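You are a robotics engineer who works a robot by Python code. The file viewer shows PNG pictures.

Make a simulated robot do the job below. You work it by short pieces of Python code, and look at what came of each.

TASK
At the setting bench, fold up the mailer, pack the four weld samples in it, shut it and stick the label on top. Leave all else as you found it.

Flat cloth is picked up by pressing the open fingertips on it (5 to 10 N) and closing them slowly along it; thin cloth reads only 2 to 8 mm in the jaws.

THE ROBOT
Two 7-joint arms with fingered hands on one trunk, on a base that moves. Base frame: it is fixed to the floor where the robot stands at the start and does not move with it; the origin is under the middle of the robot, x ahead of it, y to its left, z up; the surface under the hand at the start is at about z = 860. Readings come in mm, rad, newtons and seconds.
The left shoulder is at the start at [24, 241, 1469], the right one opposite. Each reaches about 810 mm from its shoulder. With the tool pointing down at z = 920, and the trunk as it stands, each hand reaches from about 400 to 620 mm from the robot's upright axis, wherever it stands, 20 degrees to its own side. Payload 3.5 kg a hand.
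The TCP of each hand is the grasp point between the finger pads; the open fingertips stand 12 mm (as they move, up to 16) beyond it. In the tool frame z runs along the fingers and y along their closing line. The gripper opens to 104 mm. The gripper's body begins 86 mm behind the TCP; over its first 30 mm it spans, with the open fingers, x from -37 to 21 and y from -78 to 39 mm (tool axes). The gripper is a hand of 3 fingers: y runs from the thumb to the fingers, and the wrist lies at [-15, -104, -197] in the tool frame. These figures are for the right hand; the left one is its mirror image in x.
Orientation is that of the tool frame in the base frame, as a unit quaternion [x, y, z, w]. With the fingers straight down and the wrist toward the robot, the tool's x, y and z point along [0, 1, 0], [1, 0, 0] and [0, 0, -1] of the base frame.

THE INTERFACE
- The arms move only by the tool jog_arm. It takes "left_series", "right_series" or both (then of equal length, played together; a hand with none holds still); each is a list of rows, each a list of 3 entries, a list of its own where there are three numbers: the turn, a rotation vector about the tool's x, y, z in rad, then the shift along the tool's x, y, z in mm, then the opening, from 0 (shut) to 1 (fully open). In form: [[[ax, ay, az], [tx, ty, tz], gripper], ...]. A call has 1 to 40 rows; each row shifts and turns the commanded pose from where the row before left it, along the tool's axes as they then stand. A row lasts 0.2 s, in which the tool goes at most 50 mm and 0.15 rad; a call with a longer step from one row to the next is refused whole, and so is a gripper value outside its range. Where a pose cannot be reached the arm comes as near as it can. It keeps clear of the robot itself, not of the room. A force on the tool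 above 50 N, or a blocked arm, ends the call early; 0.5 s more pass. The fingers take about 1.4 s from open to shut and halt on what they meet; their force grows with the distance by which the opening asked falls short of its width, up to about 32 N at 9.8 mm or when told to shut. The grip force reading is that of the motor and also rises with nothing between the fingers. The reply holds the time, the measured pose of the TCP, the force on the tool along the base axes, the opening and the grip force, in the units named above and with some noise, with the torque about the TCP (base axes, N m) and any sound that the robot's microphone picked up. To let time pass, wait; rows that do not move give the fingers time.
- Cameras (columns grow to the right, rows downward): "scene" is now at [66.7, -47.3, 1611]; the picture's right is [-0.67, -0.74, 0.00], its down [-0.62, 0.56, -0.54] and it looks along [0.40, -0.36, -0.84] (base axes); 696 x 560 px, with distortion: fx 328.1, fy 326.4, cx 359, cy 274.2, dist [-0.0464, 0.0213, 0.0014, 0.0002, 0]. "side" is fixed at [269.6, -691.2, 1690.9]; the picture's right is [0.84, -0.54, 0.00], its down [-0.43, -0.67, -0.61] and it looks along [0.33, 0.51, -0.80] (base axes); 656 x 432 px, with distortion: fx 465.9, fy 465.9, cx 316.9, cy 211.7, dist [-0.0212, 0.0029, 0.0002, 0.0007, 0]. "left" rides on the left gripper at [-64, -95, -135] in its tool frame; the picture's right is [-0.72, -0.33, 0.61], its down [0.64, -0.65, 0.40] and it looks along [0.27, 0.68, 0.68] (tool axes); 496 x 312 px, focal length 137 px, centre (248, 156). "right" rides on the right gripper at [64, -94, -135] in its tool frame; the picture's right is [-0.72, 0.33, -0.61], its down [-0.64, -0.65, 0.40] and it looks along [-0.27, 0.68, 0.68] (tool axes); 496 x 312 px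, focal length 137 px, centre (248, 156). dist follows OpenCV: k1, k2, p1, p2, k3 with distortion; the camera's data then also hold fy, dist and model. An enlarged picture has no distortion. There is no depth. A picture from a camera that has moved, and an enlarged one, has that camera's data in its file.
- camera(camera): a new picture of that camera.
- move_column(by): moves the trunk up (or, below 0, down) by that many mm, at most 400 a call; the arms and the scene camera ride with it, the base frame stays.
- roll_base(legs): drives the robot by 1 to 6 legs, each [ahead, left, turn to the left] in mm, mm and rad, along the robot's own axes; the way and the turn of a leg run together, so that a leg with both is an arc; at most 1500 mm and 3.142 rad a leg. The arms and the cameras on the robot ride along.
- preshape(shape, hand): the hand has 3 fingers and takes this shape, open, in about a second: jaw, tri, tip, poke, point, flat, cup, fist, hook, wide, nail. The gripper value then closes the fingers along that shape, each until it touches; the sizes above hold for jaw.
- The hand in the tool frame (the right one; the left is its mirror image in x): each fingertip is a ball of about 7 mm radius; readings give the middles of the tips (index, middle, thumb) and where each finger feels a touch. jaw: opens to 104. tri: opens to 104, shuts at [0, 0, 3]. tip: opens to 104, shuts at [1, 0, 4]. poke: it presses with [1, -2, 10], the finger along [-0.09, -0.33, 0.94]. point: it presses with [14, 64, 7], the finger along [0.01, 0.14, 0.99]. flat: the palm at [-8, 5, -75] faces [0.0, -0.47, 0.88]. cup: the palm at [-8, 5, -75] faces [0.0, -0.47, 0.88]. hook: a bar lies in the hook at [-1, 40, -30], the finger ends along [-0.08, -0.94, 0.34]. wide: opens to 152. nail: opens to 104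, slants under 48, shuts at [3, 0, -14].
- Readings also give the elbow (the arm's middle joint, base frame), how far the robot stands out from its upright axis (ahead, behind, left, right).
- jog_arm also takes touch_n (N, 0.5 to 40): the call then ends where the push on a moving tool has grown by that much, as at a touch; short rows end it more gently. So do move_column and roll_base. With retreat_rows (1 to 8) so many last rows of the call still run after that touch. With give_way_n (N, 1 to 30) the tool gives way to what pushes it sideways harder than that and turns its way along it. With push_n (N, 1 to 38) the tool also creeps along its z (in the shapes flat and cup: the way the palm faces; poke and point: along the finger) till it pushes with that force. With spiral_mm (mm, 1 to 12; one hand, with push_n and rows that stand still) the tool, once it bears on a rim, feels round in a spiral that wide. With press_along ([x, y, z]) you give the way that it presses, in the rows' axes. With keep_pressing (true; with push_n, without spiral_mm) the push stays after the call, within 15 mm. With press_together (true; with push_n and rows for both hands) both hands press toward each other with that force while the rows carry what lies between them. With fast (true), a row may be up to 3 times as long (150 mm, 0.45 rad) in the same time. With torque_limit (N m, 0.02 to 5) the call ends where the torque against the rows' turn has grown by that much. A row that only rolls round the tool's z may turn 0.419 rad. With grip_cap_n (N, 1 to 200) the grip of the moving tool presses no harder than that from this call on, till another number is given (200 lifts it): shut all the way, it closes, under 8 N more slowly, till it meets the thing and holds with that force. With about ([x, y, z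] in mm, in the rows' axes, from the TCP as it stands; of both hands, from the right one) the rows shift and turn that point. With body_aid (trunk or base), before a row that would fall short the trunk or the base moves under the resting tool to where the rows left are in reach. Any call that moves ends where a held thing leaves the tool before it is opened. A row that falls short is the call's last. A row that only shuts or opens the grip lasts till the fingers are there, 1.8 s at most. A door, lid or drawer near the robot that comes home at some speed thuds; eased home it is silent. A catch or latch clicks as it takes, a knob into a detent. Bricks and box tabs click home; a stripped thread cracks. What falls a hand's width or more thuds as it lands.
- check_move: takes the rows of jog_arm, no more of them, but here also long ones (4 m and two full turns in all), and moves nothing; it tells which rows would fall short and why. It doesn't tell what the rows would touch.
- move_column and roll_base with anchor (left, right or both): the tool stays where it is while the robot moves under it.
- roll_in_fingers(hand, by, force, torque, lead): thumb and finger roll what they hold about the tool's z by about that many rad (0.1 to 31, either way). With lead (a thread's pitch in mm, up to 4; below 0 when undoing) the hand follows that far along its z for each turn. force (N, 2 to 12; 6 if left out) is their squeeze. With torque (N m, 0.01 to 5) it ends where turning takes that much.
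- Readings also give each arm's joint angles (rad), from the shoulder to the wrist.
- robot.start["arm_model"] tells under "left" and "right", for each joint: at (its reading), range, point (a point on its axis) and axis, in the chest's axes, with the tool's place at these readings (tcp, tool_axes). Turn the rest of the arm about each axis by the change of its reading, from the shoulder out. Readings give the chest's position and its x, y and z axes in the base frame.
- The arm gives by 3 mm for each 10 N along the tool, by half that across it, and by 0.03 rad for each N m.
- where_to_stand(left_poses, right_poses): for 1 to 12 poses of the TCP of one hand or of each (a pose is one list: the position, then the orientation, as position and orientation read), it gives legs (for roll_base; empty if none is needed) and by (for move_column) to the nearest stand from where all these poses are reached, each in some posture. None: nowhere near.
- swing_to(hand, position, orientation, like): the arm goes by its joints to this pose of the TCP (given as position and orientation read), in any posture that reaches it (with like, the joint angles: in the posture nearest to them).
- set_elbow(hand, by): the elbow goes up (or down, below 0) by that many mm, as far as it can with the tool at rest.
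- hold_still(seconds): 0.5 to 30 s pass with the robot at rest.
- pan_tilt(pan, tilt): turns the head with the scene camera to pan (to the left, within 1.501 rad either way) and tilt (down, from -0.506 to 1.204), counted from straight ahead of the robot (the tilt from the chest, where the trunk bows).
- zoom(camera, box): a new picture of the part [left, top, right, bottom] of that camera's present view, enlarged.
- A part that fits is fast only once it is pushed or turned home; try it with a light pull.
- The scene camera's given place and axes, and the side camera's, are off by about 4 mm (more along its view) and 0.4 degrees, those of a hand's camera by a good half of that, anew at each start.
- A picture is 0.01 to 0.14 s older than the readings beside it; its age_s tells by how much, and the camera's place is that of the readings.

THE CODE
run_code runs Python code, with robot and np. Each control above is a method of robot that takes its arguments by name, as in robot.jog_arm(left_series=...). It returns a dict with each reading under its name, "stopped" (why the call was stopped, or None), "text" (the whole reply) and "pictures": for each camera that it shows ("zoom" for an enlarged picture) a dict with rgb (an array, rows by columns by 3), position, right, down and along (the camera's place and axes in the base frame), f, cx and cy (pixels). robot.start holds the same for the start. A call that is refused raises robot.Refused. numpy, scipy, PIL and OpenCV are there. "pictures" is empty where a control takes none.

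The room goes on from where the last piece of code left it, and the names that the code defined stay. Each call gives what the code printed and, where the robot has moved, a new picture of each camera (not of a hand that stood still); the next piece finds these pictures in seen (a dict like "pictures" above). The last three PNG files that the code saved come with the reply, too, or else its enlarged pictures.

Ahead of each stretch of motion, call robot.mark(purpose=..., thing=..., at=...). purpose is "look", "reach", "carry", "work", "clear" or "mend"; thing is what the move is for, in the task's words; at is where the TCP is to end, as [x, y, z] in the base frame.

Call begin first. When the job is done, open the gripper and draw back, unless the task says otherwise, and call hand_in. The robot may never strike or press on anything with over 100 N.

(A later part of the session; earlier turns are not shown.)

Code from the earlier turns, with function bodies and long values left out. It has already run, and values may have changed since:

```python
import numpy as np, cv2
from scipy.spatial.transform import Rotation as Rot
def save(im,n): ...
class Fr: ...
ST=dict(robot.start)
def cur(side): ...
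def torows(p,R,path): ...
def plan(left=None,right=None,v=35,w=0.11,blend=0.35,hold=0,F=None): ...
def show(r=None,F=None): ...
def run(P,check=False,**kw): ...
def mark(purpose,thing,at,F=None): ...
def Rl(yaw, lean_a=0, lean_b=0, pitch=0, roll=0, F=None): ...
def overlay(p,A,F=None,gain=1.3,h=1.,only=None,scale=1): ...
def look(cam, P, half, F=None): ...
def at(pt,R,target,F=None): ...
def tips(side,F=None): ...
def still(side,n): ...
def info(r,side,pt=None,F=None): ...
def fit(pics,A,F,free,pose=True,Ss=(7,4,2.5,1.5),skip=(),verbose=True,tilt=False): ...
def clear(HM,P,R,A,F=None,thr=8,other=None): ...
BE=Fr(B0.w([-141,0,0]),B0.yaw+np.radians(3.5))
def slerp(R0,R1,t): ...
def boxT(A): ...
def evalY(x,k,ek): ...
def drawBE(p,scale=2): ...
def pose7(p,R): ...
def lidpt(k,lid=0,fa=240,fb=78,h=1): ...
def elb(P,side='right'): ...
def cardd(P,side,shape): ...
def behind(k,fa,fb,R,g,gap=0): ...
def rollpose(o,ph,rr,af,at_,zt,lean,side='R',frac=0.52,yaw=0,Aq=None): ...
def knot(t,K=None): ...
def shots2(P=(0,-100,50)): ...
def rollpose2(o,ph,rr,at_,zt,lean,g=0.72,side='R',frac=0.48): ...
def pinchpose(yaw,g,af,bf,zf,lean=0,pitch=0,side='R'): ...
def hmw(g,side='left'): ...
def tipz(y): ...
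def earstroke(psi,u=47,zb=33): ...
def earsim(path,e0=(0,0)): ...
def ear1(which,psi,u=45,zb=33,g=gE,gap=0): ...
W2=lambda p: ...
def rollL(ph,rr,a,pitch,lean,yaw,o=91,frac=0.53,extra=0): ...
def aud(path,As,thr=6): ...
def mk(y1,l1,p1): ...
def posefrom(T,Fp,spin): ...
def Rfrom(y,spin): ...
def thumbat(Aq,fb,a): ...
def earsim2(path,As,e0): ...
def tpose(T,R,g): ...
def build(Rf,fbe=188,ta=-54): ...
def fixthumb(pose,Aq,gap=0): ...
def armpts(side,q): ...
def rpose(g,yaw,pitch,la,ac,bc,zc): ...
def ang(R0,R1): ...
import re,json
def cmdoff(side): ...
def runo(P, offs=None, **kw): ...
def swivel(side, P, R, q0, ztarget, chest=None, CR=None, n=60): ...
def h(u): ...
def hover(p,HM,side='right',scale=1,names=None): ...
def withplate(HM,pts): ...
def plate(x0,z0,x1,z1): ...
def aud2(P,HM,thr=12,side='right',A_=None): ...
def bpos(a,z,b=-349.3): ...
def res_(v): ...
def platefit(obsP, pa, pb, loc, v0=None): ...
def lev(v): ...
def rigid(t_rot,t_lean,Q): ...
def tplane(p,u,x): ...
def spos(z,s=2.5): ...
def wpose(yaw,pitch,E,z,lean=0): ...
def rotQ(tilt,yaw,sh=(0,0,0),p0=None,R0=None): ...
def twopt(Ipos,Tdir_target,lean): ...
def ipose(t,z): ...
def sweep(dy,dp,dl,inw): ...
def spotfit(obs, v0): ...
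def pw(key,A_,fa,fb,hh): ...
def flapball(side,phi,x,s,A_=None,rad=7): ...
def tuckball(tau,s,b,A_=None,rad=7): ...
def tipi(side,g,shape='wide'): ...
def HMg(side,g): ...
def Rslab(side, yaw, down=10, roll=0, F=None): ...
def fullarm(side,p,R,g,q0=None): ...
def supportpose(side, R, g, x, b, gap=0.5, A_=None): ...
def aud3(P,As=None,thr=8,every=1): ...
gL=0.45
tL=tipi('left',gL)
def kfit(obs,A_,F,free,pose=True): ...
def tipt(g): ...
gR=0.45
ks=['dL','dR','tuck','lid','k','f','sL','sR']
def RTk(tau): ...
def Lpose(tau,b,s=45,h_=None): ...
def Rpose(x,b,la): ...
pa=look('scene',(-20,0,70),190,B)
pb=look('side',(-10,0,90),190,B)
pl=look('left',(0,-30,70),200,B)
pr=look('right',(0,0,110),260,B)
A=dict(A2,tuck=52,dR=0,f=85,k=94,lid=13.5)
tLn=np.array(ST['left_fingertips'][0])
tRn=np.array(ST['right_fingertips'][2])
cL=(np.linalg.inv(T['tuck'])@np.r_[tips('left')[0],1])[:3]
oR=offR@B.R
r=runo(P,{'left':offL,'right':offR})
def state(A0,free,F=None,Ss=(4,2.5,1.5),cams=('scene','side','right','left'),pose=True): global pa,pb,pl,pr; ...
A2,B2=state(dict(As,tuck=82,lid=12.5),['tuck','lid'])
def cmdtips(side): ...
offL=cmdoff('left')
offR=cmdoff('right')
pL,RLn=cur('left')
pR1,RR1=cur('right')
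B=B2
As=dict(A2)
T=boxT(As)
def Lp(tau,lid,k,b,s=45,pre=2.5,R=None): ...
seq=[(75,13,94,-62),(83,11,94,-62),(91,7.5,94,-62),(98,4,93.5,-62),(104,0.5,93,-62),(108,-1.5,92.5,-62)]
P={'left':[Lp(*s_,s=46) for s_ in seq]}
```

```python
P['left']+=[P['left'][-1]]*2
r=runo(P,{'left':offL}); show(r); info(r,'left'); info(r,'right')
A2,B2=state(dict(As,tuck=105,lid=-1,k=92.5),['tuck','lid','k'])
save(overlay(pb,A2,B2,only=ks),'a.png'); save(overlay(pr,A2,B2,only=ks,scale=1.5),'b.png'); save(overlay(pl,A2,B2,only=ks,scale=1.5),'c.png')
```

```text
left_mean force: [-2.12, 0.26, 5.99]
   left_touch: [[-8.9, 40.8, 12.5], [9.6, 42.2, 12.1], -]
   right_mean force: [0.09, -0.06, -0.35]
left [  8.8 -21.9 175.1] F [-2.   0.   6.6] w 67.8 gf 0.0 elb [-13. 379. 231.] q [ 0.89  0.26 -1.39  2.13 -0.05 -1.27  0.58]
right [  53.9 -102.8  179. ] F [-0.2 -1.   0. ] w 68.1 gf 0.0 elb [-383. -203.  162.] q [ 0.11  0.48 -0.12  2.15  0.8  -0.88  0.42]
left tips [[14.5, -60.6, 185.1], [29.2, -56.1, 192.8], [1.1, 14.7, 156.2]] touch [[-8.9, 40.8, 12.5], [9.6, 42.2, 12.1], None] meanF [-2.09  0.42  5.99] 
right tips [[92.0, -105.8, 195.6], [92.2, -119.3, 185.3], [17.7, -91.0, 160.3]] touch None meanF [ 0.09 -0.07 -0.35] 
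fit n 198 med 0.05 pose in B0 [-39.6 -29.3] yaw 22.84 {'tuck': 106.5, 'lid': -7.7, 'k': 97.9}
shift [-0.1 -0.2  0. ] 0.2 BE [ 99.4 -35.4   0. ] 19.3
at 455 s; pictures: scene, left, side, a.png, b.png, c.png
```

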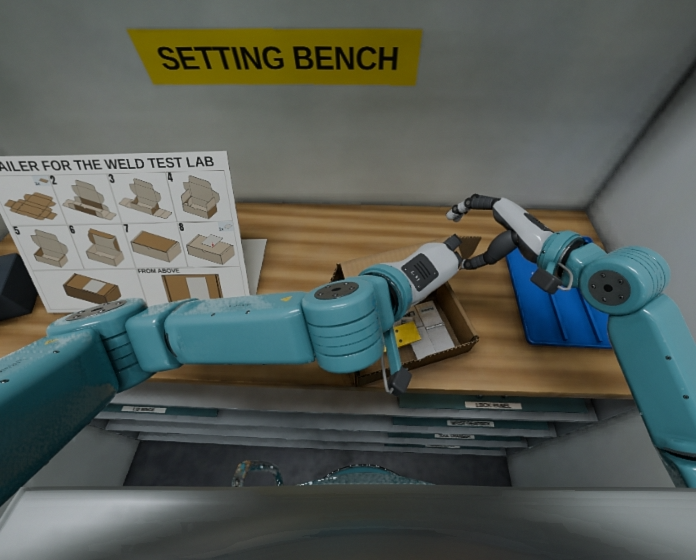

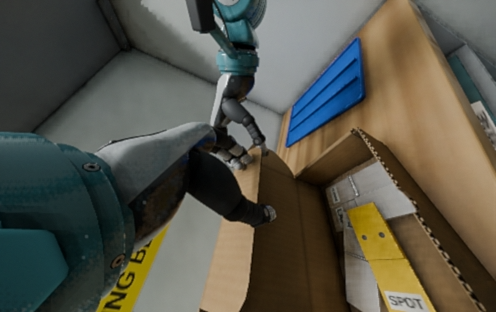

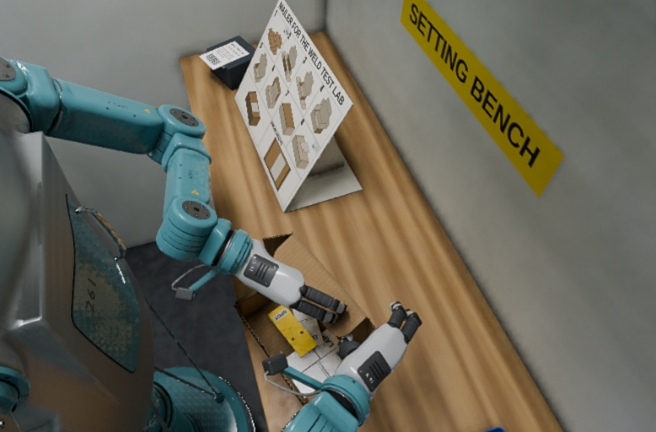

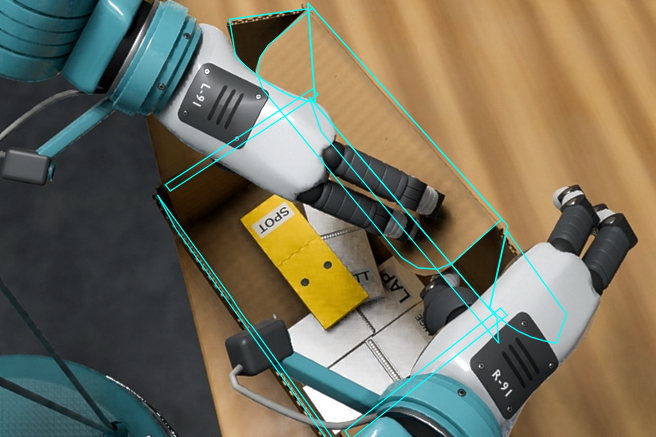

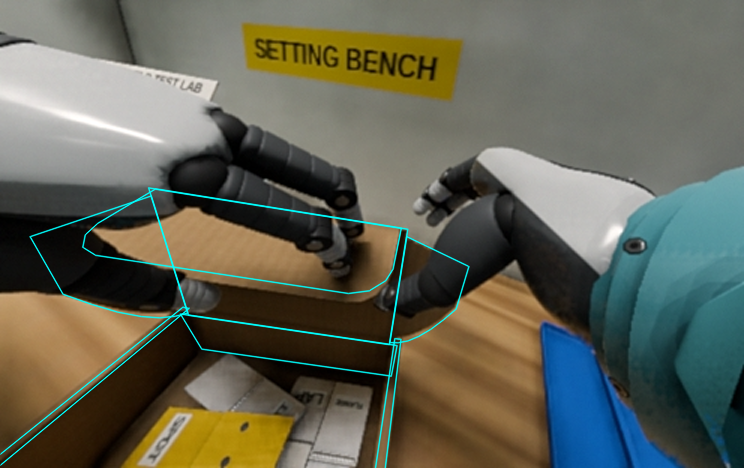

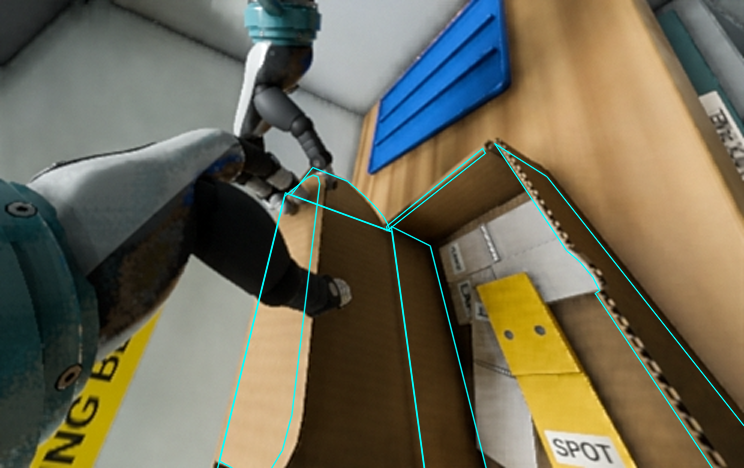

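```python
A3,B3=fit([pa,pb,pr,pl],dict(A2,k=94,lid=-3.5,tuck=109,f=85),B2,['tuck','lid'],True,(2.5,1.5)); print(B.l(B3.o).round(1),np.degrees(B3.yaw-B.yaw))
B=B3; A=dict(A3)
tR=tipi('right',gR)
print([flapball('right',f_,72,42).round(1) for f_ in(0,50,100)])
for yaw,la,lb in[(10,0,-32),(0,0,-30),(5,-5,-25),(-5,0,-30)]:
    R=Rl(yaw,la,lb); print(yaw,la,lb); q=None
    for phi in(0,50,100):
        p=B.w(at(tR,R,flapball('right',phi,72,42))); H,q,e,J=fullarm('right',p,R,gR,q)
        print('  ',phi,round(e),q.round(2),'elb',BE.l(J[3]).round(0),'wr',BE.l(J[5]).round(0),clear(H,p,R,dict(A,dR=phi),thr=8,other=(fullarm('left',*cur('left'),gL)[0],*cur('left'))))
print((B.R.T@cur('right')[1]).T.round(2))
```

```text
fit n 200 med 0.29 pose in B0 [-39.6 -29.2] yaw 22.68 {'tuck': 110.8, 'lid': -2.0}
[-0.1 -0.1  0. ] 0.029249717334602843
[array([  67.7, -139. ,  135.9]), array([  32.6, -130.1,  134.7]), array([ 16.9, -97.6, 134.1])]
10 0 -32
   0 0 [ 0.4   0.75 -0.29  1.78  1.38 -1.12  0.03] elb [-135. -415.  225.] wr [ 125. -328.  282.] {'index/dR': 0.4, 'indextip/dR': -0.4, 'middle/dR': 6.8, 'middletip/dR': 2.5}
   50 0 [ 0.26  0.82 -0.23  1.93  1.39 -1.08  0.07] elb [-167. -432.  228.] wr [  89. -331.  280.] {'index/dR': 2.7, 'indextip/dR': -0.4}
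   100 0 [ 0.19  0.82 -0.24  2.05  1.3  -1.05  0.18] elb [-180. -432.  223.] wr [  63. -305.  280.] {'index/dR': 2.6, 'indextip/dR': -0.5}
0 0 -30
   0 0 [ 0.38  0.7  -0.25  1.9   1.15 -1.22  0.31] elb [-137. -404.  214.] wr [ 110. -304.  299.] {'index/dR': 0.4, 'indextip/dR': -0.4, 'middle/dR': 4.6, 'middletip/dR': -0.2}
   50 0 [ 0.24  0.76 -0.19  2.04  1.16 -1.19  0.36] elb [-168. -420.  215.] wr [  75. -307.  298.] {'index/dR': 2.7, 'indextip/dR': -0.4}
   100 0 [ 0.19  0.74 -0.21  2.16  1.07 -1.19  0.46] elb [-180. -416.  208.] wr [  49. -282.  297.] {'hands index/indextip': 39.7, 'index/dR': 2.5, 'indextip/dR': -0.5}
5 -5 -25
   0 0 [ 0.48  0.71 -0.32  1.87  1.16 -1.31  0.27] elb [-116. -404.  226.] wr [ 126. -295.  315.] {'index/dR': 1.0, 'indextip/dR': -0.4, 'middle/dR': 5.7, 'middletip/dR': 0.9}
   50 0 [ 0.35  0.78 -0.27  2.01  1.16 -1.29  0.33] elb [-145. -421.  226.] wr [  90. -299.  314.] {'index/dR': 2.6, 'indextip/dR': -0.4}
   100 0 [ 0.3   0.76 -0.29  2.13  1.09 -1.29  0.43] elb [-155. -418.  219.] wr [  64. -273.  314.] {'hands index/indextip': 36.8, 'index/dR': 1.8, 'indextip/dR': -0.5}
-5 0 -30
   0 0 [ 0.37  0.66 -0.23  1.94  1.06 -1.28  0.43] elb [-136. -395.  207.] wr [ 106. -294.  305.] {'index/dR': 0.4, 'indextip/dR': -0.4, 'middle/dR': 3.4, 'middletip/dR': -1.5}
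   50 0 [ 0.24  0.71 -0.17  2.08  1.07 -1.27  0.47] elb [-167. -410.  207.] wr [  70. -297.  304.] {'index/dR': 2.7, 'indextip/dR': -0.4}
   100 0 [ 0.19  0.69 -0.2   2.2   0.98 -1.28  0.56] elb [-179. -405.  199.] wr [  44. -272.  304.] {'hands index/indextip': 39.8, 'index/dR': 2.6, 'indextip/dR': -0.5}
[[-0.03  0.82  0.57]
 [ 0.89 -0.23  0.38]
 [ 0.45  0.52 -0.73]]
at 455 s; pictures: none, as the robot has not moved
```

```python
RR2=Rl(-4,4,-28); pR1,RR1=cur('right'); b0=flapball('right',0,72,42)
WR=[(at(tR,slerp(RR1,RR2,.35),(88,-134,186)),slerp(RR1,RR2,.35)),(at(tR,RR2,b0+[12,-1,8]),RR2),(at(tR,RR2,b0+[2.5,0,0]),RR2)]
P=plan(right=WR,v=22)
aud3(P,thr=8); print(elb(P).round(0)[[0,-1]])
phis=[6,17,29,41,53,65,77,88,96,101]
Pb={'right':[(B.w(at(tR,RR2,flapball('right',f_,72,42,rad=5.8))),RR2,gR) for f_ in phis]}
print(elb({'right':P['right']+Pb['right']}).round(0)[:,1])
mark('reach','mailer: right dust flap',WR[-1][0],B)
r=run(P); show(r); info(r,'right'); print(BE.l(ST['right_elbow']))
```

```text
0 r [  52. -111.  178.] e0 q4 2.14 q6 -0.91 {'hands thumbtip/indextip': 31.7}
1 r [  48. -129.  174.] e0 q4 2.09 q6 -1.00 {}
2 r [  45. -137.  164.] e0 q4 2.04 q6 -1.08 {}
3 r [  41. -141.  153.] e0 q4 2.00 q6 -1.15 {}
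4 r [  35. -144.  140.] e0 q4 1.95 q6 -1.22 {}
5 r [  29. -143.  135.] e0 q4 1.97 q6 -1.20 {'index/dR': 1.2, 'indextip/dR': 2.1, 'middle/dR': 6.1, 'middletip/dR': 1.7}
[[-190. -362.  168.]
 [-147. -398.  204.]]
[-362. -380. -389. -393. -395. -398. -402. -406. -409. -411. -413. -412. -411. -409. -406. -405.]
   left_touch: [-, [8.5, 41.7, 11.4], -]
left [  9.1 -22.1 175.5] F [-2.5 -0.   7.3] w 68.9 gf 0.0 elb [-13. 379. 231.] q [ 0.89  0.26 -1.39  2.13 -0.05 -1.27  0.58]
right [  28.1 -143.6  134.7] F [ 0.6 -0.3  0. ] w 68.2 gf 0.1 elb [-349. -263.  205.] q [ 0.34  0.67 -0.22  1.96  1.03 -1.21  0.38]
right tips [[69.6, -139.3, 135.7], [68.3, -154.1, 127.3], [-13.7, -139.2, 130.2]] touch None meanF None 
[-143.4404 -398.592   205.3   ]
at 457 s; pictures: scene, right, side
```

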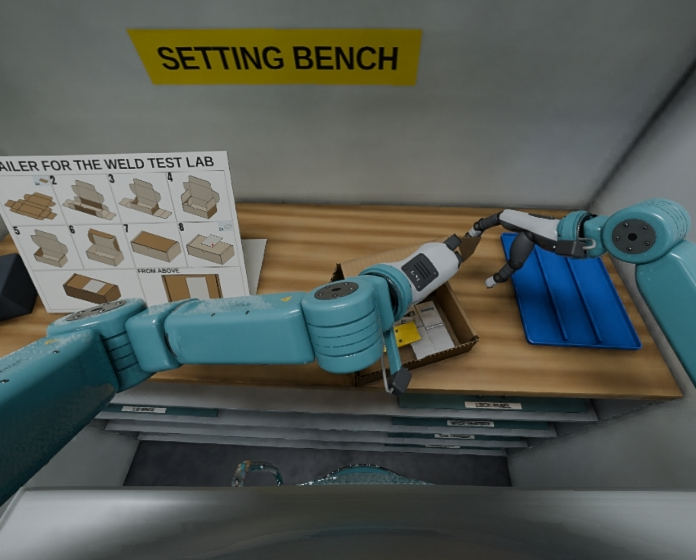

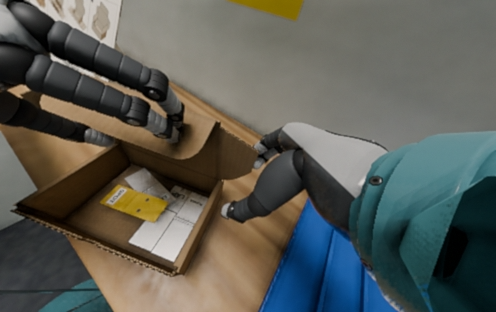

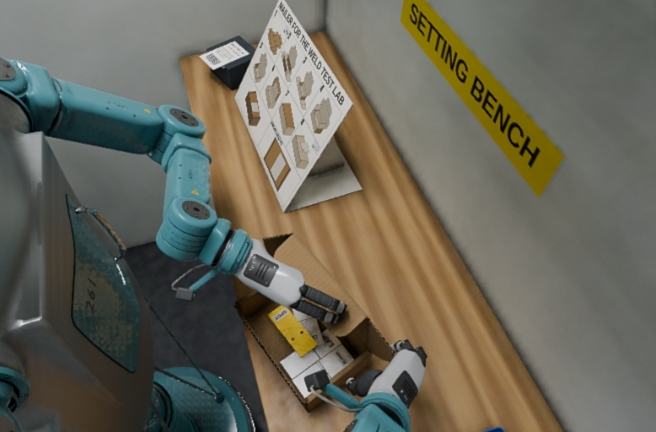

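```python
mark('work','mailer: right dust flap',B.l(Pb['right'][-1][0]),B)
r=run({'right':Pb['right'][:5]}); show(r); info(r,'right'); info(r,'left')
A2,B2=state(dict(A,dR=51),['dR','lid','tuck'])
save(overlay(pr,A2,B2,only=ks,scale=1.5),'b.png'); save(overlay(pb,A2,B2,only=ks),'a.png')
T=boxT(A2); print((np.linalg.inv(T['dR'])@np.r_[tips('right',B2)[0],1])[:3]-[129.3,-97,0])
```

```text
left_touch: [-, [12.1, 41.1, 12.2], [5.9, -40.8, -8.1]]
   right_touch: [[8.7, 38.3, 6.0], -, -]
left [  7.4 -23.1 175.1] F [-4.   0.1  5.9] w 68.6 gf 0.1 elb [-13. 379. 231.] q [ 0.89  0.26 -1.39  2.13 -0.05 -1.27  0.58]
right [ -10.  -133.   133.3] F [ 2.7 -0.5 -1.3] w 69.4 gf 0.0 elb [-387. -267.  206.] q [ 0.18  0.72 -0.15  2.12  1.03 -1.18  0.43]
right tips [[32.3, -129.0, 133.6], [31.7, -143.3, 126.6], [-51.8, -128.5, 128.7]] touch [[8.7, 38.3, 6.0], None, None] meanF None 
left tips [[13.4, -62.9, 185.7], [26.8, -56.7, 192.9], [-0.3, 13.5, 156.3]] touch [None, [12.1, 41.1, 12.2], [5.9, -40.8, -8.1]] meanF None 
fit n 267 med 0.18 pose in B0 [-40.  -29.1] yaw 22.72 {'dR': 45.2, 'lid': -0.3, 'tuck': 111.5}
shift [-0.3  0.2  0. ] 0.0 BE [ 99.1 -35.2   0. ] 19.2
[ 71.7214 -40.4496  -4.2379]
at 458 s; pictures: scene, right, side, b.png, a.png
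```

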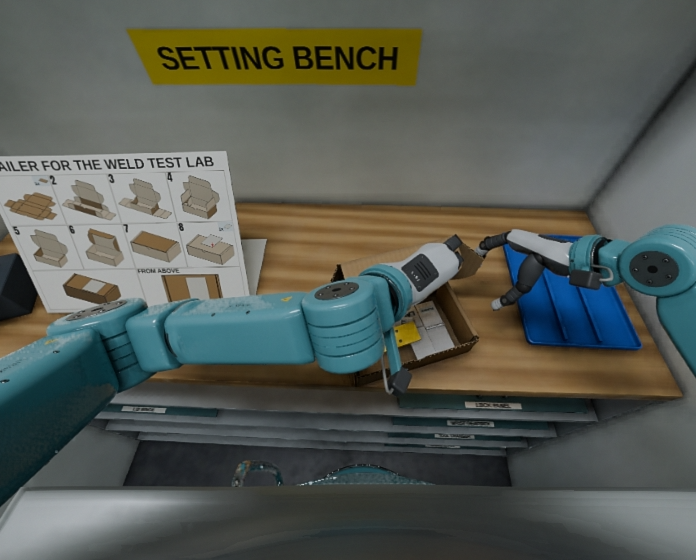

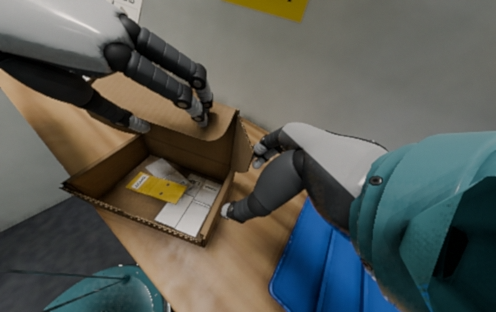

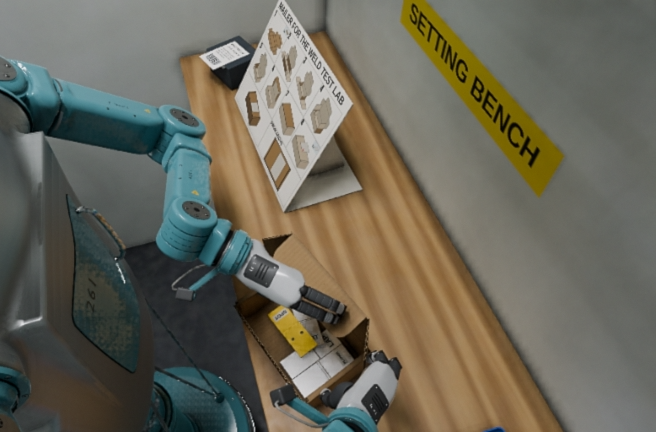

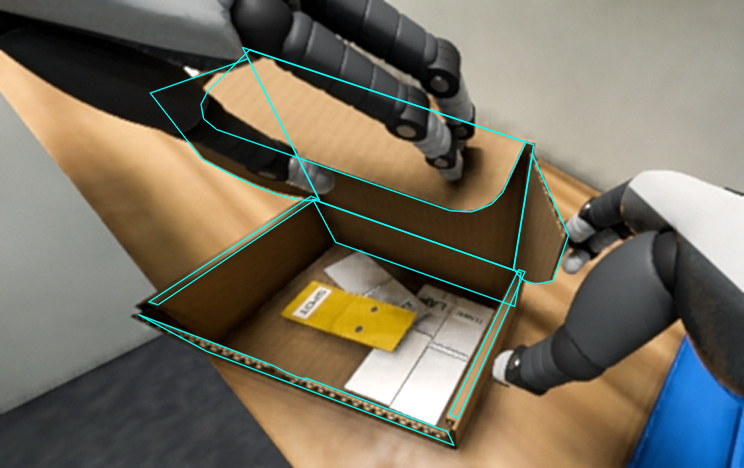

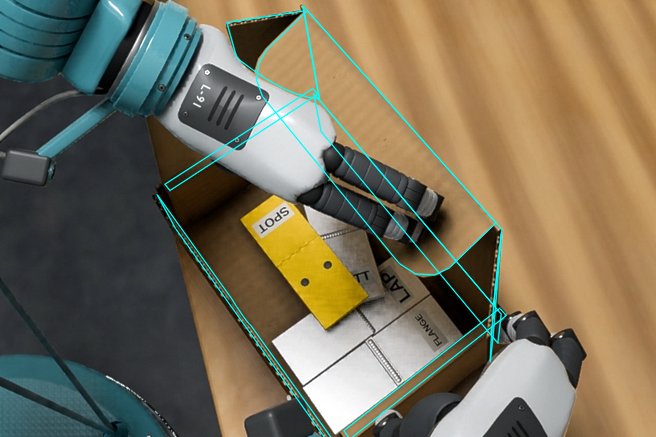

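```python
As=dict(A,lid=-0.8)
phis=[62,74,86,96,103]
Pb={'right':[(B.w(at(tR,RR2,flapball('right',f_,72,41,As,rad=4.5))),RR2,gR) for f_ in phis]}
Pb['right']+=[Pb['right'][-1]]*2
r=runo(Pb,{'right':cmdoff('right')}); show(r); info(r,'right'); info(r,'left')
A2,B2=state(dict(A2,dR=98),['dR','lid','tuck'])
save(overlay(pr,A2,B2,only=ks,scale=1.5),'b.png'); save(overlay(pb,A2,B2,only=ks),'a.png')
T=boxT(A2); print((np.linalg.inv(T['dR'])@np.r_[tips('right',B2)[0],1])[:3]-[129.3,-97,0])
```

```text
left_mean force: [-1.56, 0.35, 6.62]
   left_touch: [-, [9.7, 41.7, 12.2], -]
   right_mean force: [-0.12, -2.03, 0.12]
   right_touch: [[9.7, 43.1, 11.3], -, -]
left [  7.8 -22.8 175.3] F [-1.8  0.   6.3] w 68.9 gf 0.0 elb [ -7. 379. 231.] q [ 0.89  0.26 -1.39  2.13 -0.05 -1.27  0.58]
right [-25.7 -97.2 131.3] F [-0.6 -1.7 -0.5] w 68.3 gf 0.1 elb [-399. -253.  193.] q [ 0.13  0.69 -0.19  2.23  0.93 -1.2   0.52]
right tips [[15.3, -92.6, 132.1], [16.0, -107.1, 124.5], [-67.7, -93.1, 126.8]] touch [[9.7, 43.1, 11.3], None, None] meanF [-0.27 -2.02  0.12] 
left tips [[13.9, -62.6, 185.9], [28.9, -57.2, 192.9], [0.1, 13.8, 156.5]] touch [None, [9.7, 41.7, 12.2], None] meanF [-1.53  0.47  6.62] 
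fit n 218 med 0.07 pose in B0 [-40.2 -28.9] yaw 22.77 {'dR': 98.2, 'lid': -0.4, 'tuck': 110.7}
shift [-0.4  0.5  0. ] 0.1 BE [ 98.9 -35.    0. ] 19.3
[ 71.2154 -42.404   -1.1555]
at 460 s; pictures: scene, right, side, b.png, a.png
```

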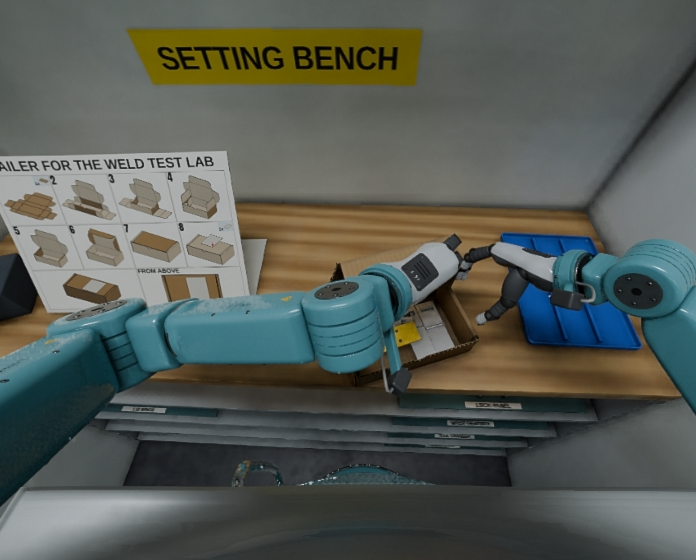

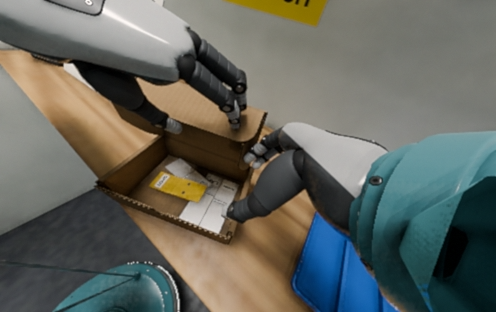

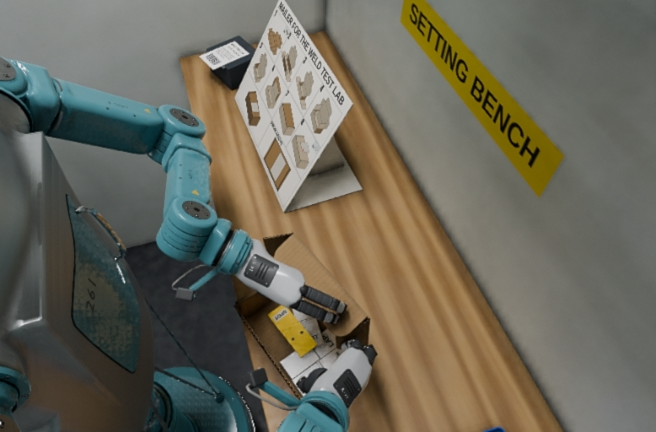

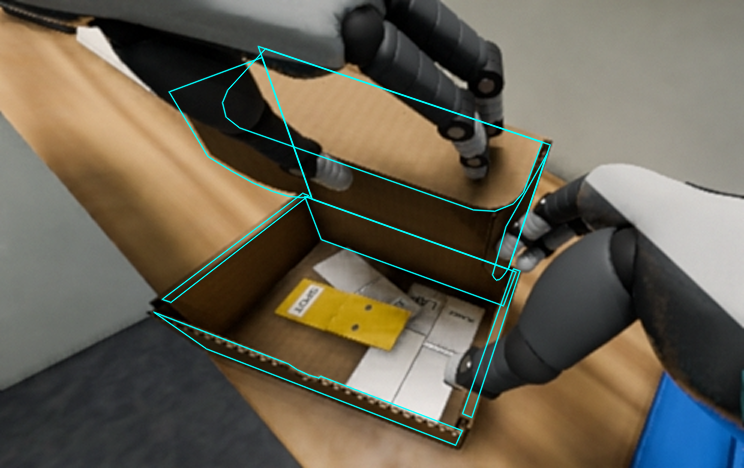

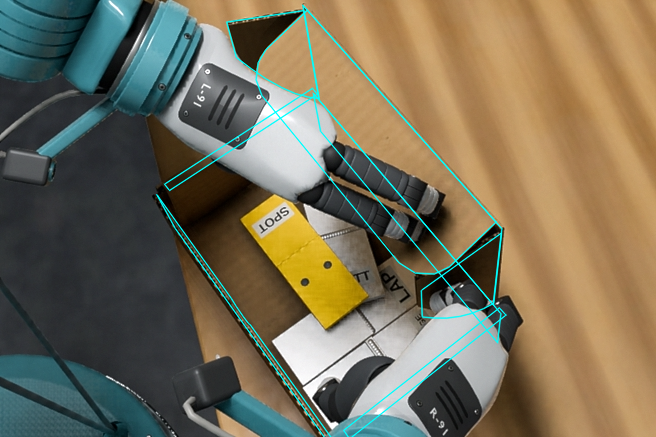

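```python
B=B2; A=dict(A2,lid=-1,dR=51,dL=48,tuck=56)
pL,RLn=cur('left'); RL2=Rl(-12,2,28)
XG,SG=102,21
eL=flapball('left',48,XG,SG+2,rad=10); eR=flapball('right',51,XG,SG+2,rad=10); print(eL,eR)
sl=lambda t: slerp(RLn,RL2,t)
WL=[(at(tL,sl(.12),(9,-60,204)),sl(.12),0.52),(at(tL,sl(.35),(15,-50,232)),sl(.35),0.55),(at(tL,sl(.6),(22,-5,255)),sl(.6),0.52),(at(tL,sl(.9),(36,100,245)),sl(.9),0.45),(at(tL,RL2,eL+[4,12,32]),RL2,gL),(at(tL,RL2,eL),RL2,gL)]
WR=[(at(tR,RR2,flapball('right',80,78,38)),RR2),(at(tR,RR2,flapball('right',50,88,33,rad=9)),RR2),(at(tR,RR2,eR),RR2)]
P=plan(left=WL,right=WR,v=26)
def tuckfollow(p,R,g):
    for t in np.arange(110,55,-2):
        c=clear(HMg('left',g),p,R,dict(A,tuck=t),thr=3); d=min([v for k,v in c.items() if k in('indextip/tuck','middletip/tuck')]+[9])
        if d<-0.5: return t+2
    return 56
tt=[tuckfollow(*x) for x in P['left']]; print(tt)
aud3(P,[dict(A,tuck=t) for t in tt],thr=10); run(P,check=True)
```

```text
[ 47.0625 120.5646 164.9979] [  45.8442 -120.023   164.9341]
[np.int64(100), np.int64(84), np.int64(70), np.int64(58), 56, 56, 56, 56, 56, 56, 56, 56, 56, 56, 56, 56]
0 l [  5. -23. 180.] e0 q4 2.15 q6 -1.31 {'hands indextip/index': 37.1, 'index/tuck': 7.0, 'indextip/tuck': 0.5, 'middle/tuck': 9.8, 'middletip/tuck': 2.9, 'thumb/tuck': 4.2} | r [-25. -99. 132.] e0 q4 2.23 q6 -1.20 {'index/dR': 4.1, 'middle/dR': -8.5, 'middletip/dR': 8.6}
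1 l [ -0. -22. 190.] e0 q4 2.17 q6 -1.38 {'index/tuck': 5.8, 'indextip/tuck': 0.1, 'middletip/tuck': 5.5} | r [ -24. -103.  133.] e0 q4 2.22 q6 -1.20 {'index/dR': 1.6, 'middle/dR': -8.0, 'middletip/dR': 5.5}
2 l [ -3. -20. 200.] e0 q4 2.19 q6 -1.45 {'index/tuck': 5.1, 'indextip/tuck': 0.3, 'middletip/tuck': 7.7} | r [ -23. -106.  135.] e0 q4 2.21 q6 -1.20 {'index/dR': -1.9, 'middle/dR': -8.4, 'middletip/dR': 1.7}
3 l [ -4. -18. 209.] e0 q4 2.21 q6 -1.51 {'index/tuck': 5.0, 'indextip/tuck': 1.2, 'middletip/tuck': 9.6} | r [ -21. -110.  136.] e0 q4 2.21 q6 -1.20 {'index/dR': -4.6, 'indextip/dR': 8.8, 'middle/dR': -7.1, 'middletip/dR': -2.0}
4 l [ -5. -13. 219.] e0 q4 2.23 q6 -1.58 {'indextip/tuck': 9.2} | r [ -20. -113.  138.] e0 q4 2.20 q6 -1.20 {'index/dR': -7.9, 'indextip/dR': 5.0, 'middle/dR': -6.7, 'middletip/dR': -5.8}
5 l [ -6.  -2. 227.] e0 q4 2.27 q6 -1.64 {} | r [ -18. -117.  139.] e0 q4 2.19 q6 -1.20 {'index/dR': -9.0, 'indextip/dR': 1.2, 'middle/dR': -2.8, 'middletip/dR': -7.4}
6 l [ -6.  10. 235.] e0 q4 2.32 q6 -1.71 {} | r [ -15. -119.  141.] e0 q4 2.18 q6 -1.21 {'index/dR': -8.8, 'indextip/dR': -2.6, 'middle/dR': 1.0, 'middletip/dR': -3.6}
7 l [ -7.  26. 241.] e0 q4 2.37 q6 -1.77 {} | r [ -13. -122.  143.] e0 q4 2.17 q6 -1.21 {'index/dR': -7.9, 'indextip/dR': -6.3, 'middle/dR': 4.7, 'middletip/dR': 0.1}
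8 l [ -5.  49. 241.] e0 q4 2.44 q6 -1.81 {} | r [ -10. -124.  145.] e0 q4 2.16 q6 -1.21 {'index/dR': -4.2, 'indextip/dR': -7.0, 'middle/dR': 8.4, 'middletip/dR': 3.8}
9 l [ -4.  73. 240.] e6 q4 2.49 q6 -1.84 {} | r [  -7. -127.  147.] e0 q4 2.15 q6 -1.22 {'index/dR': -0.4, 'indextip/dR': -3.3, 'middletip/dR': 7.5}
10 l [ -2.  98. 239.] e32 q4 2.49 q6 -1.87 {} | r [  -4. -129.  149.] e0 q4 2.14 q6 -1.22 {'index/dR': 2.9, 'indextip/dR': 0.1}
11 l [  1. 120. 231.] e51 q4 2.49 q6 -1.85 {} | r [  -2. -129.  152.] e0 q4 2.13 q6 -1.23 {'index/dR': 4.8, 'indextip/dR': 2.0}
12 l [  6. 134. 211.] e54 q4 2.49 q6 -1.75 {} | r [   0. -128.  156.] e0 q4 2.13 q6 -1.24 {'index/dR': 5.1, 'indextip/dR': 2.3}
13 l [ 11. 144. 190.] e47 q4 2.49 q6 -1.65 {} | r [   2. -126.  159.] e0 q4 2.13 q6 -1.25 {'index/dR': 5.2, 'indextip/dR': 2.4}
14 l [  9. 139. 170.] e29 q4 2.49 q6 -1.57 {'index/dL': 9.7, 'indextip/dL': 6.6} | r [   4. -125.  162.] e0 q4 2.14 q6 -1.26 {'index/dR': 5.3, 'indextip/dR': 2.5}
15 l [  8. 135. 160.] e18 q4 2.49 q6 -1.53 {'index/dL': 5.3, 'indextip/dL': 2.6} | r [   4. -124.  164.] e0 q4 2.14 q6 -1.27 {'index/dR': 5.4, 'indextip/dR': 2.6}
16 rows; left hand would fall short: row 11, 12 (row 11: joint 4 at its end (1 is at the shoulder); short by 19.0 mm and 0.07 rad; the last pose is in reach with the trunk moved by 50.0 mm; with body_aid the robot looks for a place from which the rows are in reach)
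left fingertips at the last pose, as now bent (base frame): [[470.0, -276.0, 1022.0], [474.0, -260.0, 1014.0], [389.0, -262.0, 1010.0]]
right fingertips at the last pose, as now bent (base frame): [[484.0, -517.0, 1025.0], [487.0, -532.0, 1017.0], [402.0, -524.0, 1020.0]]
at 460 s; pictures: scene, side
```

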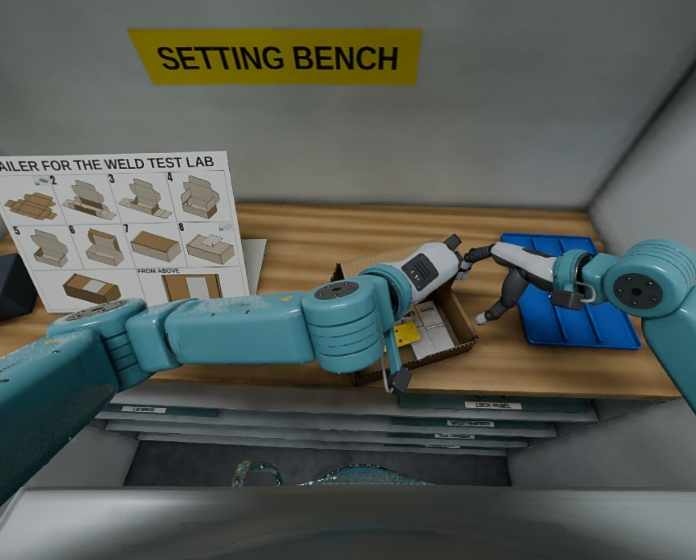

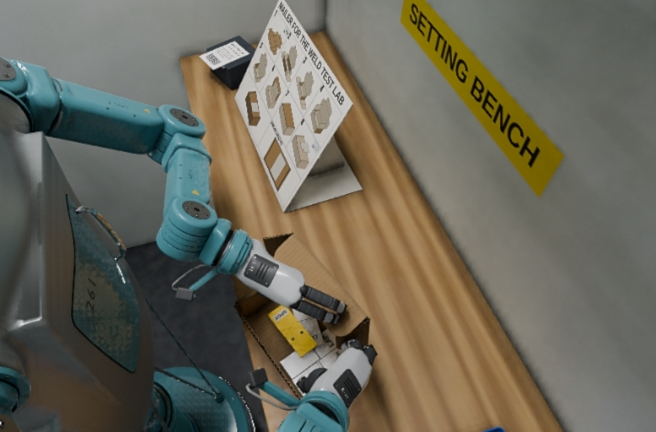

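```python
RL2=Rl(-38,-6,16); RR3=Rl(-6,2,-16)
sl=lambda t: slerp(RLn,RL2,t)
WL=[(at(tL,sl(.15),(9,-60,204)),sl(.15),0.52),(at(tL,sl(.45),(16,-50,232)),sl(.45),0.58),(at(tL,sl(.75),(34,-5,256)),sl(.75),0.56),(at(tL,RL2,(62,100,240)),RL2,0.45),(at(tL,RL2,eL+[10,10,32]),RL2,gL),(at(tL,RL2,eL),RL2,gL)]
PLl=plan(left=WL,v=26)['left']
WR=[(at(tR,RR2,flapball('right',80,74,40)),RR2),(at(tR,slerp(RR2,RR3,.3),flapball('right',50,82,36,rad=10)),slerp(RR2,RR3,.3)),(at(tR,RR3,eR),RR3)]
PRr=plan(right=WR,v=13)['right']; print(len(PLl),len(PRr))
def pad(P):
    n=max(len(v) for v in P.values()); return {k:v+[v[-1]]*(n-len(v)) for k,v in P.items()}
P=pad({'left':PLl,'right':PRr})
tt=[tuckfollow(*x) for x in P['left']]; print(tt)
aud3(P,[dict(A,tuck=t,dR=max(51,95-14*i)) for i,t in enumerate(tt)],thr=10); run(P,check=True)
```

```text
15 7
[np.int64(98), np.int64(82), np.int64(66), 56, 56, 56, 56, 56, 56, 56, 56, 56, 56, 56, 56]
0 l [  5. -23. 182.] e0 q4 2.15 q6 -1.32 {'index/tuck': 6.3, 'indextip/tuck': -0.2, 'middle/tuck': 9.5, 'middletip/tuck': 2.6, 'thumb/tuck': 3.9} | r [ -24. -103.  132.] e0 q4 2.22 q6 -1.20 {'index/dR': -0.4, 'indextip/dR': -3.4}
1 l [  0. -21. 193.] e0 q4 2.17 q6 -1.40 {'index/tuck': 6.2, 'indextip/tuck': 0.5, 'middletip/tuck': 6.2} | r [ -22. -113.  134.] e0 q4 2.20 q6 -1.19 {'index/dR': -0.1, 'indextip/dR': -3.2}
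2 l [ -1. -18. 205.] e0 q4 2.18 q6 -1.47 {'index/tuck': 5.0, 'indextip/tuck': 0.4, 'middletip/tuck': 8.4} | r [ -15. -122.  138.] e0 q4 2.18 q6 -1.21 {'index/dR': 1.3, 'indextip/dR': -1.7}
3 l [ -1. -15. 216.] e0 q4 2.19 q6 -1.54 {'index/tuck': 7.9, 'indextip/tuck': 3.9} | r [  -7. -129.  143.] e0 q4 2.16 q6 -1.25 {'index/dR': 2.7, 'indextip/dR': 0.1}
4 l [  0.  -6. 228.] e0 q4 2.21 q6 -1.61 {} | r [  -1. -129.  153.] e0 q4 2.19 q6 -1.33 {'index/dR': 5.2, 'indextip/dR': 2.9}
5 l [  5.  11. 238.] e0 q4 2.24 q6 -1.67 {} | r [   2. -125.  162.] e0 q4 2.21 q6 -1.41 {'index/dR': 4.7, 'indextip/dR': 2.7}
6 l [ 10.  30. 247.] e0 q4 2.28 q6 -1.73 {} | r [   4. -123.  166.] e0 q4 2.23 q6 -1.46 {'index/dR': 4.5, 'indextip/dR': 2.6}
7 l [ 16.  55. 247.] e0 q4 2.33 q6 -1.75 {} | r [   4. -123.  166.] e0 q4 2.23 q6 -1.46 {'index/dR': 4.5, 'indextip/dR': 2.6}
8 l [ 21.  80. 244.] e0 q4 2.37 q6 -1.75 {} | r [   4. -123.  166.] e0 q4 2.23 q6 -1.46 {'index/dR': 4.5, 'indextip/dR': 2.6}
9 l [ 27. 105. 241.] e0 q4 2.40 q6 -1.74 {} | r [   4. -123.  166.] e0 q4 2.23 q6 -1.46 {'index/dR': 4.5, 'indextip/dR': 2.6}
10 l [ 31. 129. 235.] e0 q4 2.43 q6 -1.72 {} | r [   4. -123.  166.] e0 q4 2.23 q6 -1.46 {'index/dR': 4.5, 'indextip/dR': 2.6}
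11 l [ 30. 146. 216.] e0 q4 2.46 q6 -1.65 {} | r [   4. -123.  166.] e0 q4 2.23 q6 -1.46 {'index/dR': 4.5, 'indextip/dR': 2.6}
12 l [ 27. 158. 194.] e0 q4 2.47 q6 -1.56 {} | r [   4. -123.  166.] e0 q4 2.23 q6 -1.46 {'index/dR': 4.5, 'indextip/dR': 2.6}
13 l [ 21. 154. 174.] e0 q4 2.46 q6 -1.51 {'index/dL': 9.8, 'indextip/dL': 7.5} | r [   4. -123.  166.] e0 q4 2.23 q6 -1.46 {'index/dR': 4.5, 'indextip/dR': 2.6}
14 l [ 18. 150. 163.] e0 q4 2.45 q6 -1.48 {'index/dL': 4.5, 'indextip/dL': 2.5} | r [   4. -123.  166.] e0 q4 2.23 q6 -1.46 {'index/dR': 4.5, 'indextip/dR': 2.6}
15 rows; every row is in reach
left fingertips at the last pose, as now bent (base frame): [[470.0, -276.0, 1022.0], [480.0, -262.0, 1017.0], [403.0, -227.0, 1015.0]]
right fingertips at the last pose, as now bent (base frame): [[484.0, -517.0, 1025.0], [486.0, -534.0, 1021.0], [402.0, -521.0, 1024.0]]
at 460 s; pictures: scene, side
```

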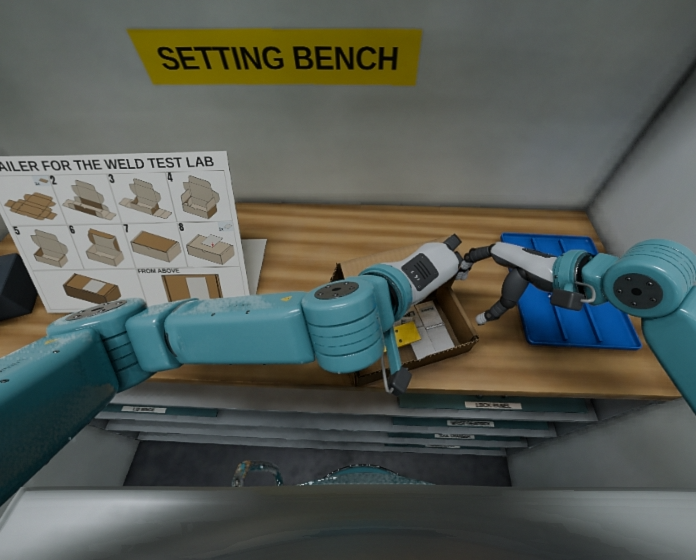

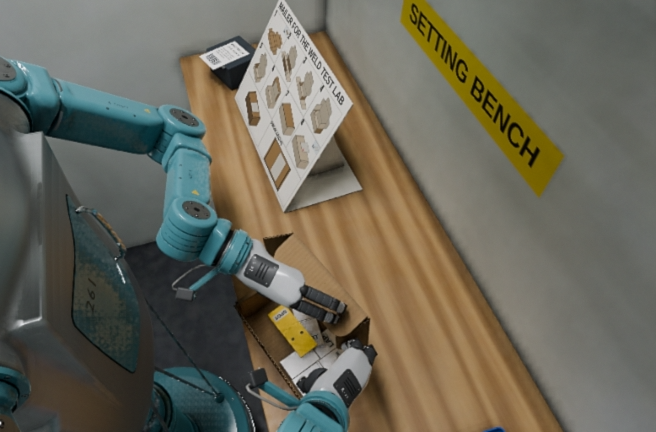

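```python
mark('reach','mailer: dust flaps',WL[-1][0],B)
r=runo(P,{'left':cmdoff('left'),'right':cmdoff('right')}); show(r); info(r,'right'); info(r,'left')
A2,B2=state(dict(A,lid=0,k=93),['dR','dL','lid','tuck','k'],Ss=(6,4,2.5,1.5))
save(overlay(pa,A2,B2,only=ks),'a.png'); save(overlay(pr,A2,B2,only=ks,scale=1.5),'b.png'); save(overlay(pl,A2,B2,only=ks,scale=1.5),'c.png')
```

```text
left [ 17.8 151.6 166.3] F [ 0.1  0.3 -0.2] w 68.9 gf 0.0 elb [-66. 518. 211.] q [ 0.5   0.65 -0.72  2.46  0.55 -1.47  0.89]
right [   3.7 -122.8  167.5] F [-0.3  0.5  0.4] w 68.4 gf 0.1 elb [-335. -273.  214.] q [ 0.41  0.69 -0.32  2.23  0.79 -1.46  0.63]
right tips [[45.2, -120.3, 165.3], [44.6, -136.0, 161.4], [-38.2, -117.5, 163.8]] touch None meanF None 
left tips [[46.8, 121.8, 167.0], [56.8, 134.4, 162.8], [-15.9, 175.7, 160.6]] touch None meanF None 
fit n 234 med 0.09 pose in B0 [-41.1 -28.3] yaw 22.89 {'dR': 52.2, 'dL': 49.6, 'lid': -7.7, 'tuck': 56.3, 'k': 98.5}
shift [-0.7  0.9  0. ] 0.1 BE [ 98.  -34.3   0. ] 19.4
at 464 s; pictures: scene, right, left, side, a.png, b.png, c.png
```

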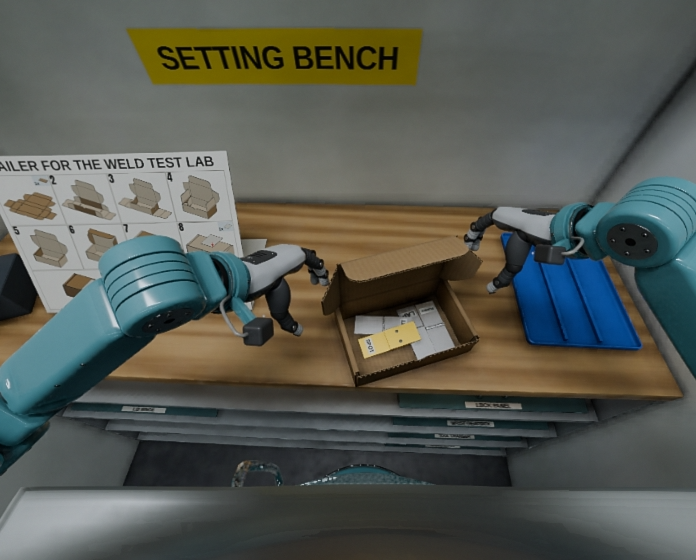

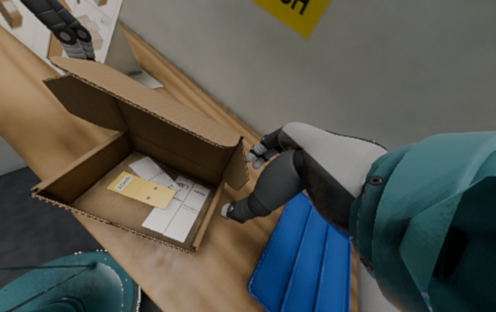

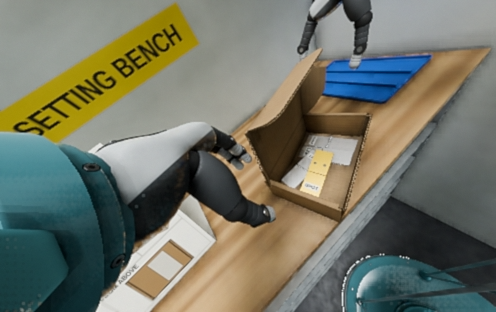

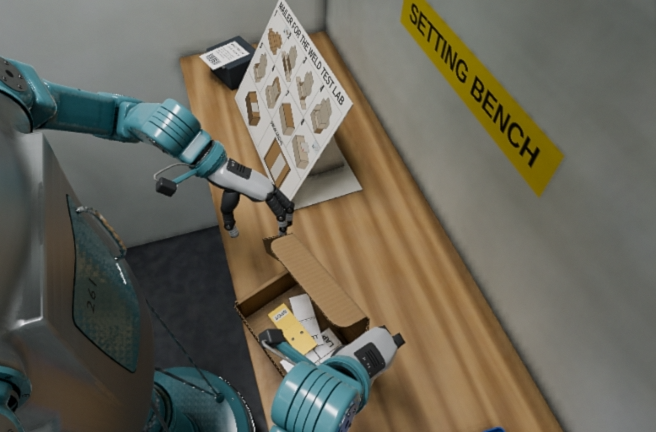

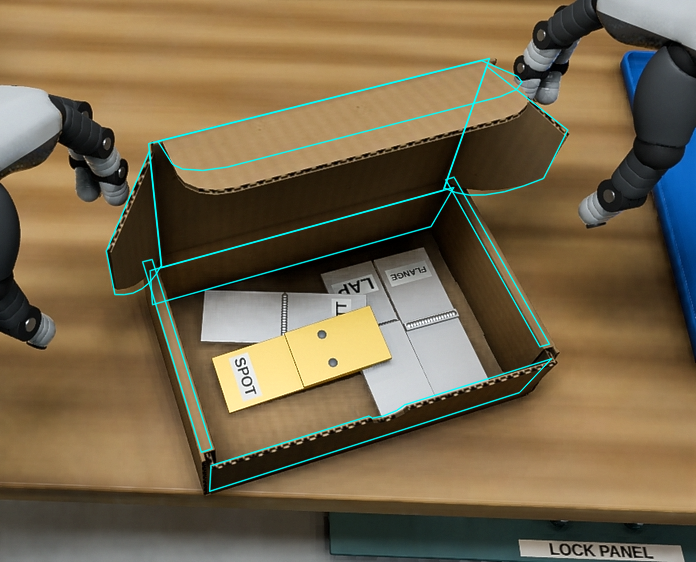

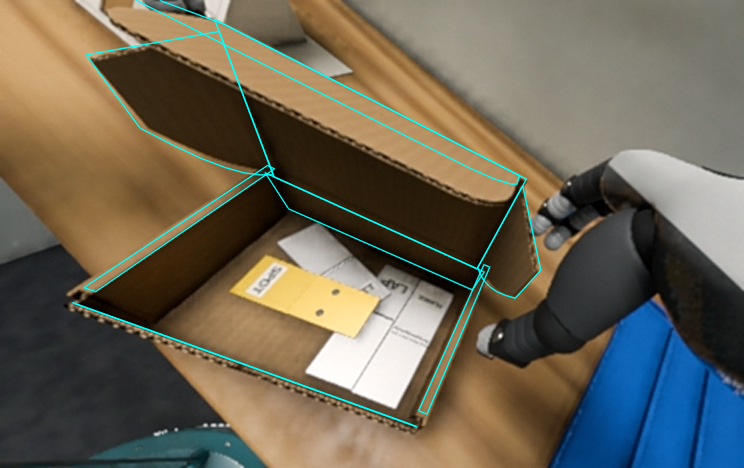

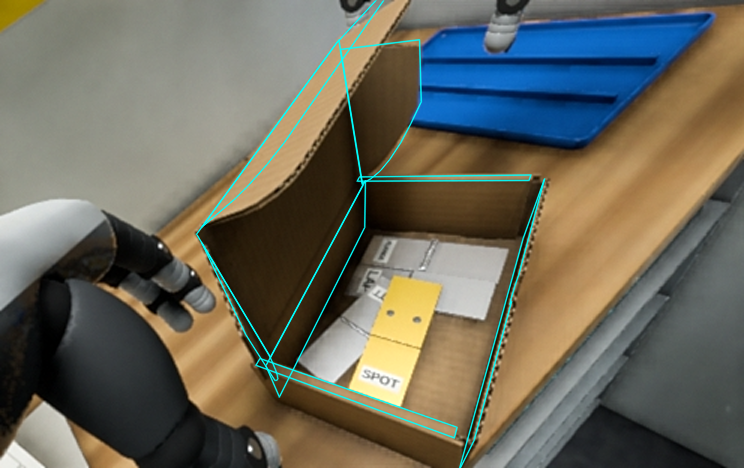

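```python
Bg=Fr(B2.w((-3.5,0,0))[:2],B2.yaw)
A3,B3=fit([pa,pb,pr,pl],dict(A2,lid=-3,k=94.5,tuck=71,f=85),Bg,['dR','dL','lid','tuck','k','f'],True,(3,2,1.5)); print(B2.l(B3.o).round(1),np.degrees(B3.yaw-B2.yaw),BE.l(B3.o))
save(overlay(pa,A3,B3,only=ks),'a.png'); save(overlay(pr,A3,B3,only=ks,scale=1.5),'b.png'); save(overlay(pl,A3,B3,only=ks,scale=1.5),'c.png')
T=boxT(A3)
for s_,k,sg in(('left','dL',1),('right','dR',-1)): print(s_,(np.linalg.inv(T[k])@np.r_[tips(s_,B3)[0],1])[:3]-[129.3,97*sg,0], 'crease',pw('lid',A3,231.3,97*sg,1), tips(s_,B3)[0])
for s_,p_ in(('left',pl),('right',pr)):
    Ax,Bx=fit([p_],A3,B3,[],True,(3,2,1.5),verbose=False); print(s_,'cam says',B3.l(Bx.o).round(1),np.degrees(Bx.yaw-B3.yaw).round(2))
for n,p_ in(('scene',pa),('side',pb)):
    Ax,Bx=fit([p_],A3,B3,[],True,(3,2,1.5),verbose=False); print(n,'cam says',B3.l(Bx.o).round(1),np.degrees(Bx.yaw-B3.yaw).round(2))
```

```text
fit n 328 med 0.32 pose in B0 [-42.2 -28.9] yaw 22.7 {'dR': 52.0, 'dL': 49.1, 'lid': -3.3, 'tuck': 70.4, 'k': 95.5, 'f': 86.3}
[-1.2 -0.1  0. ] -0.19072527459782118 [ 96.8756 -34.8798   0.    ]
left [103.8547  21.9012 -11.911 ] crease [ 56.7592  97.     165.4459] [ 48.6 121.1 167. ]
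right [102.204  -22.2352 -12.0786] crease [ 56.7592 -97.     165.4459] [  47.3 -121.   165.3]
left cam says [ 0.4 -0.1  0. ] -0.11
right cam says [-0.5  1.1  0. ] 0.17
scene cam says [ 0. -1.  0.] -0.11
side cam says [ 0.1 -0.2  0. ] -0.4
at 464 s; pictures: a.png, b.png, c.png
```

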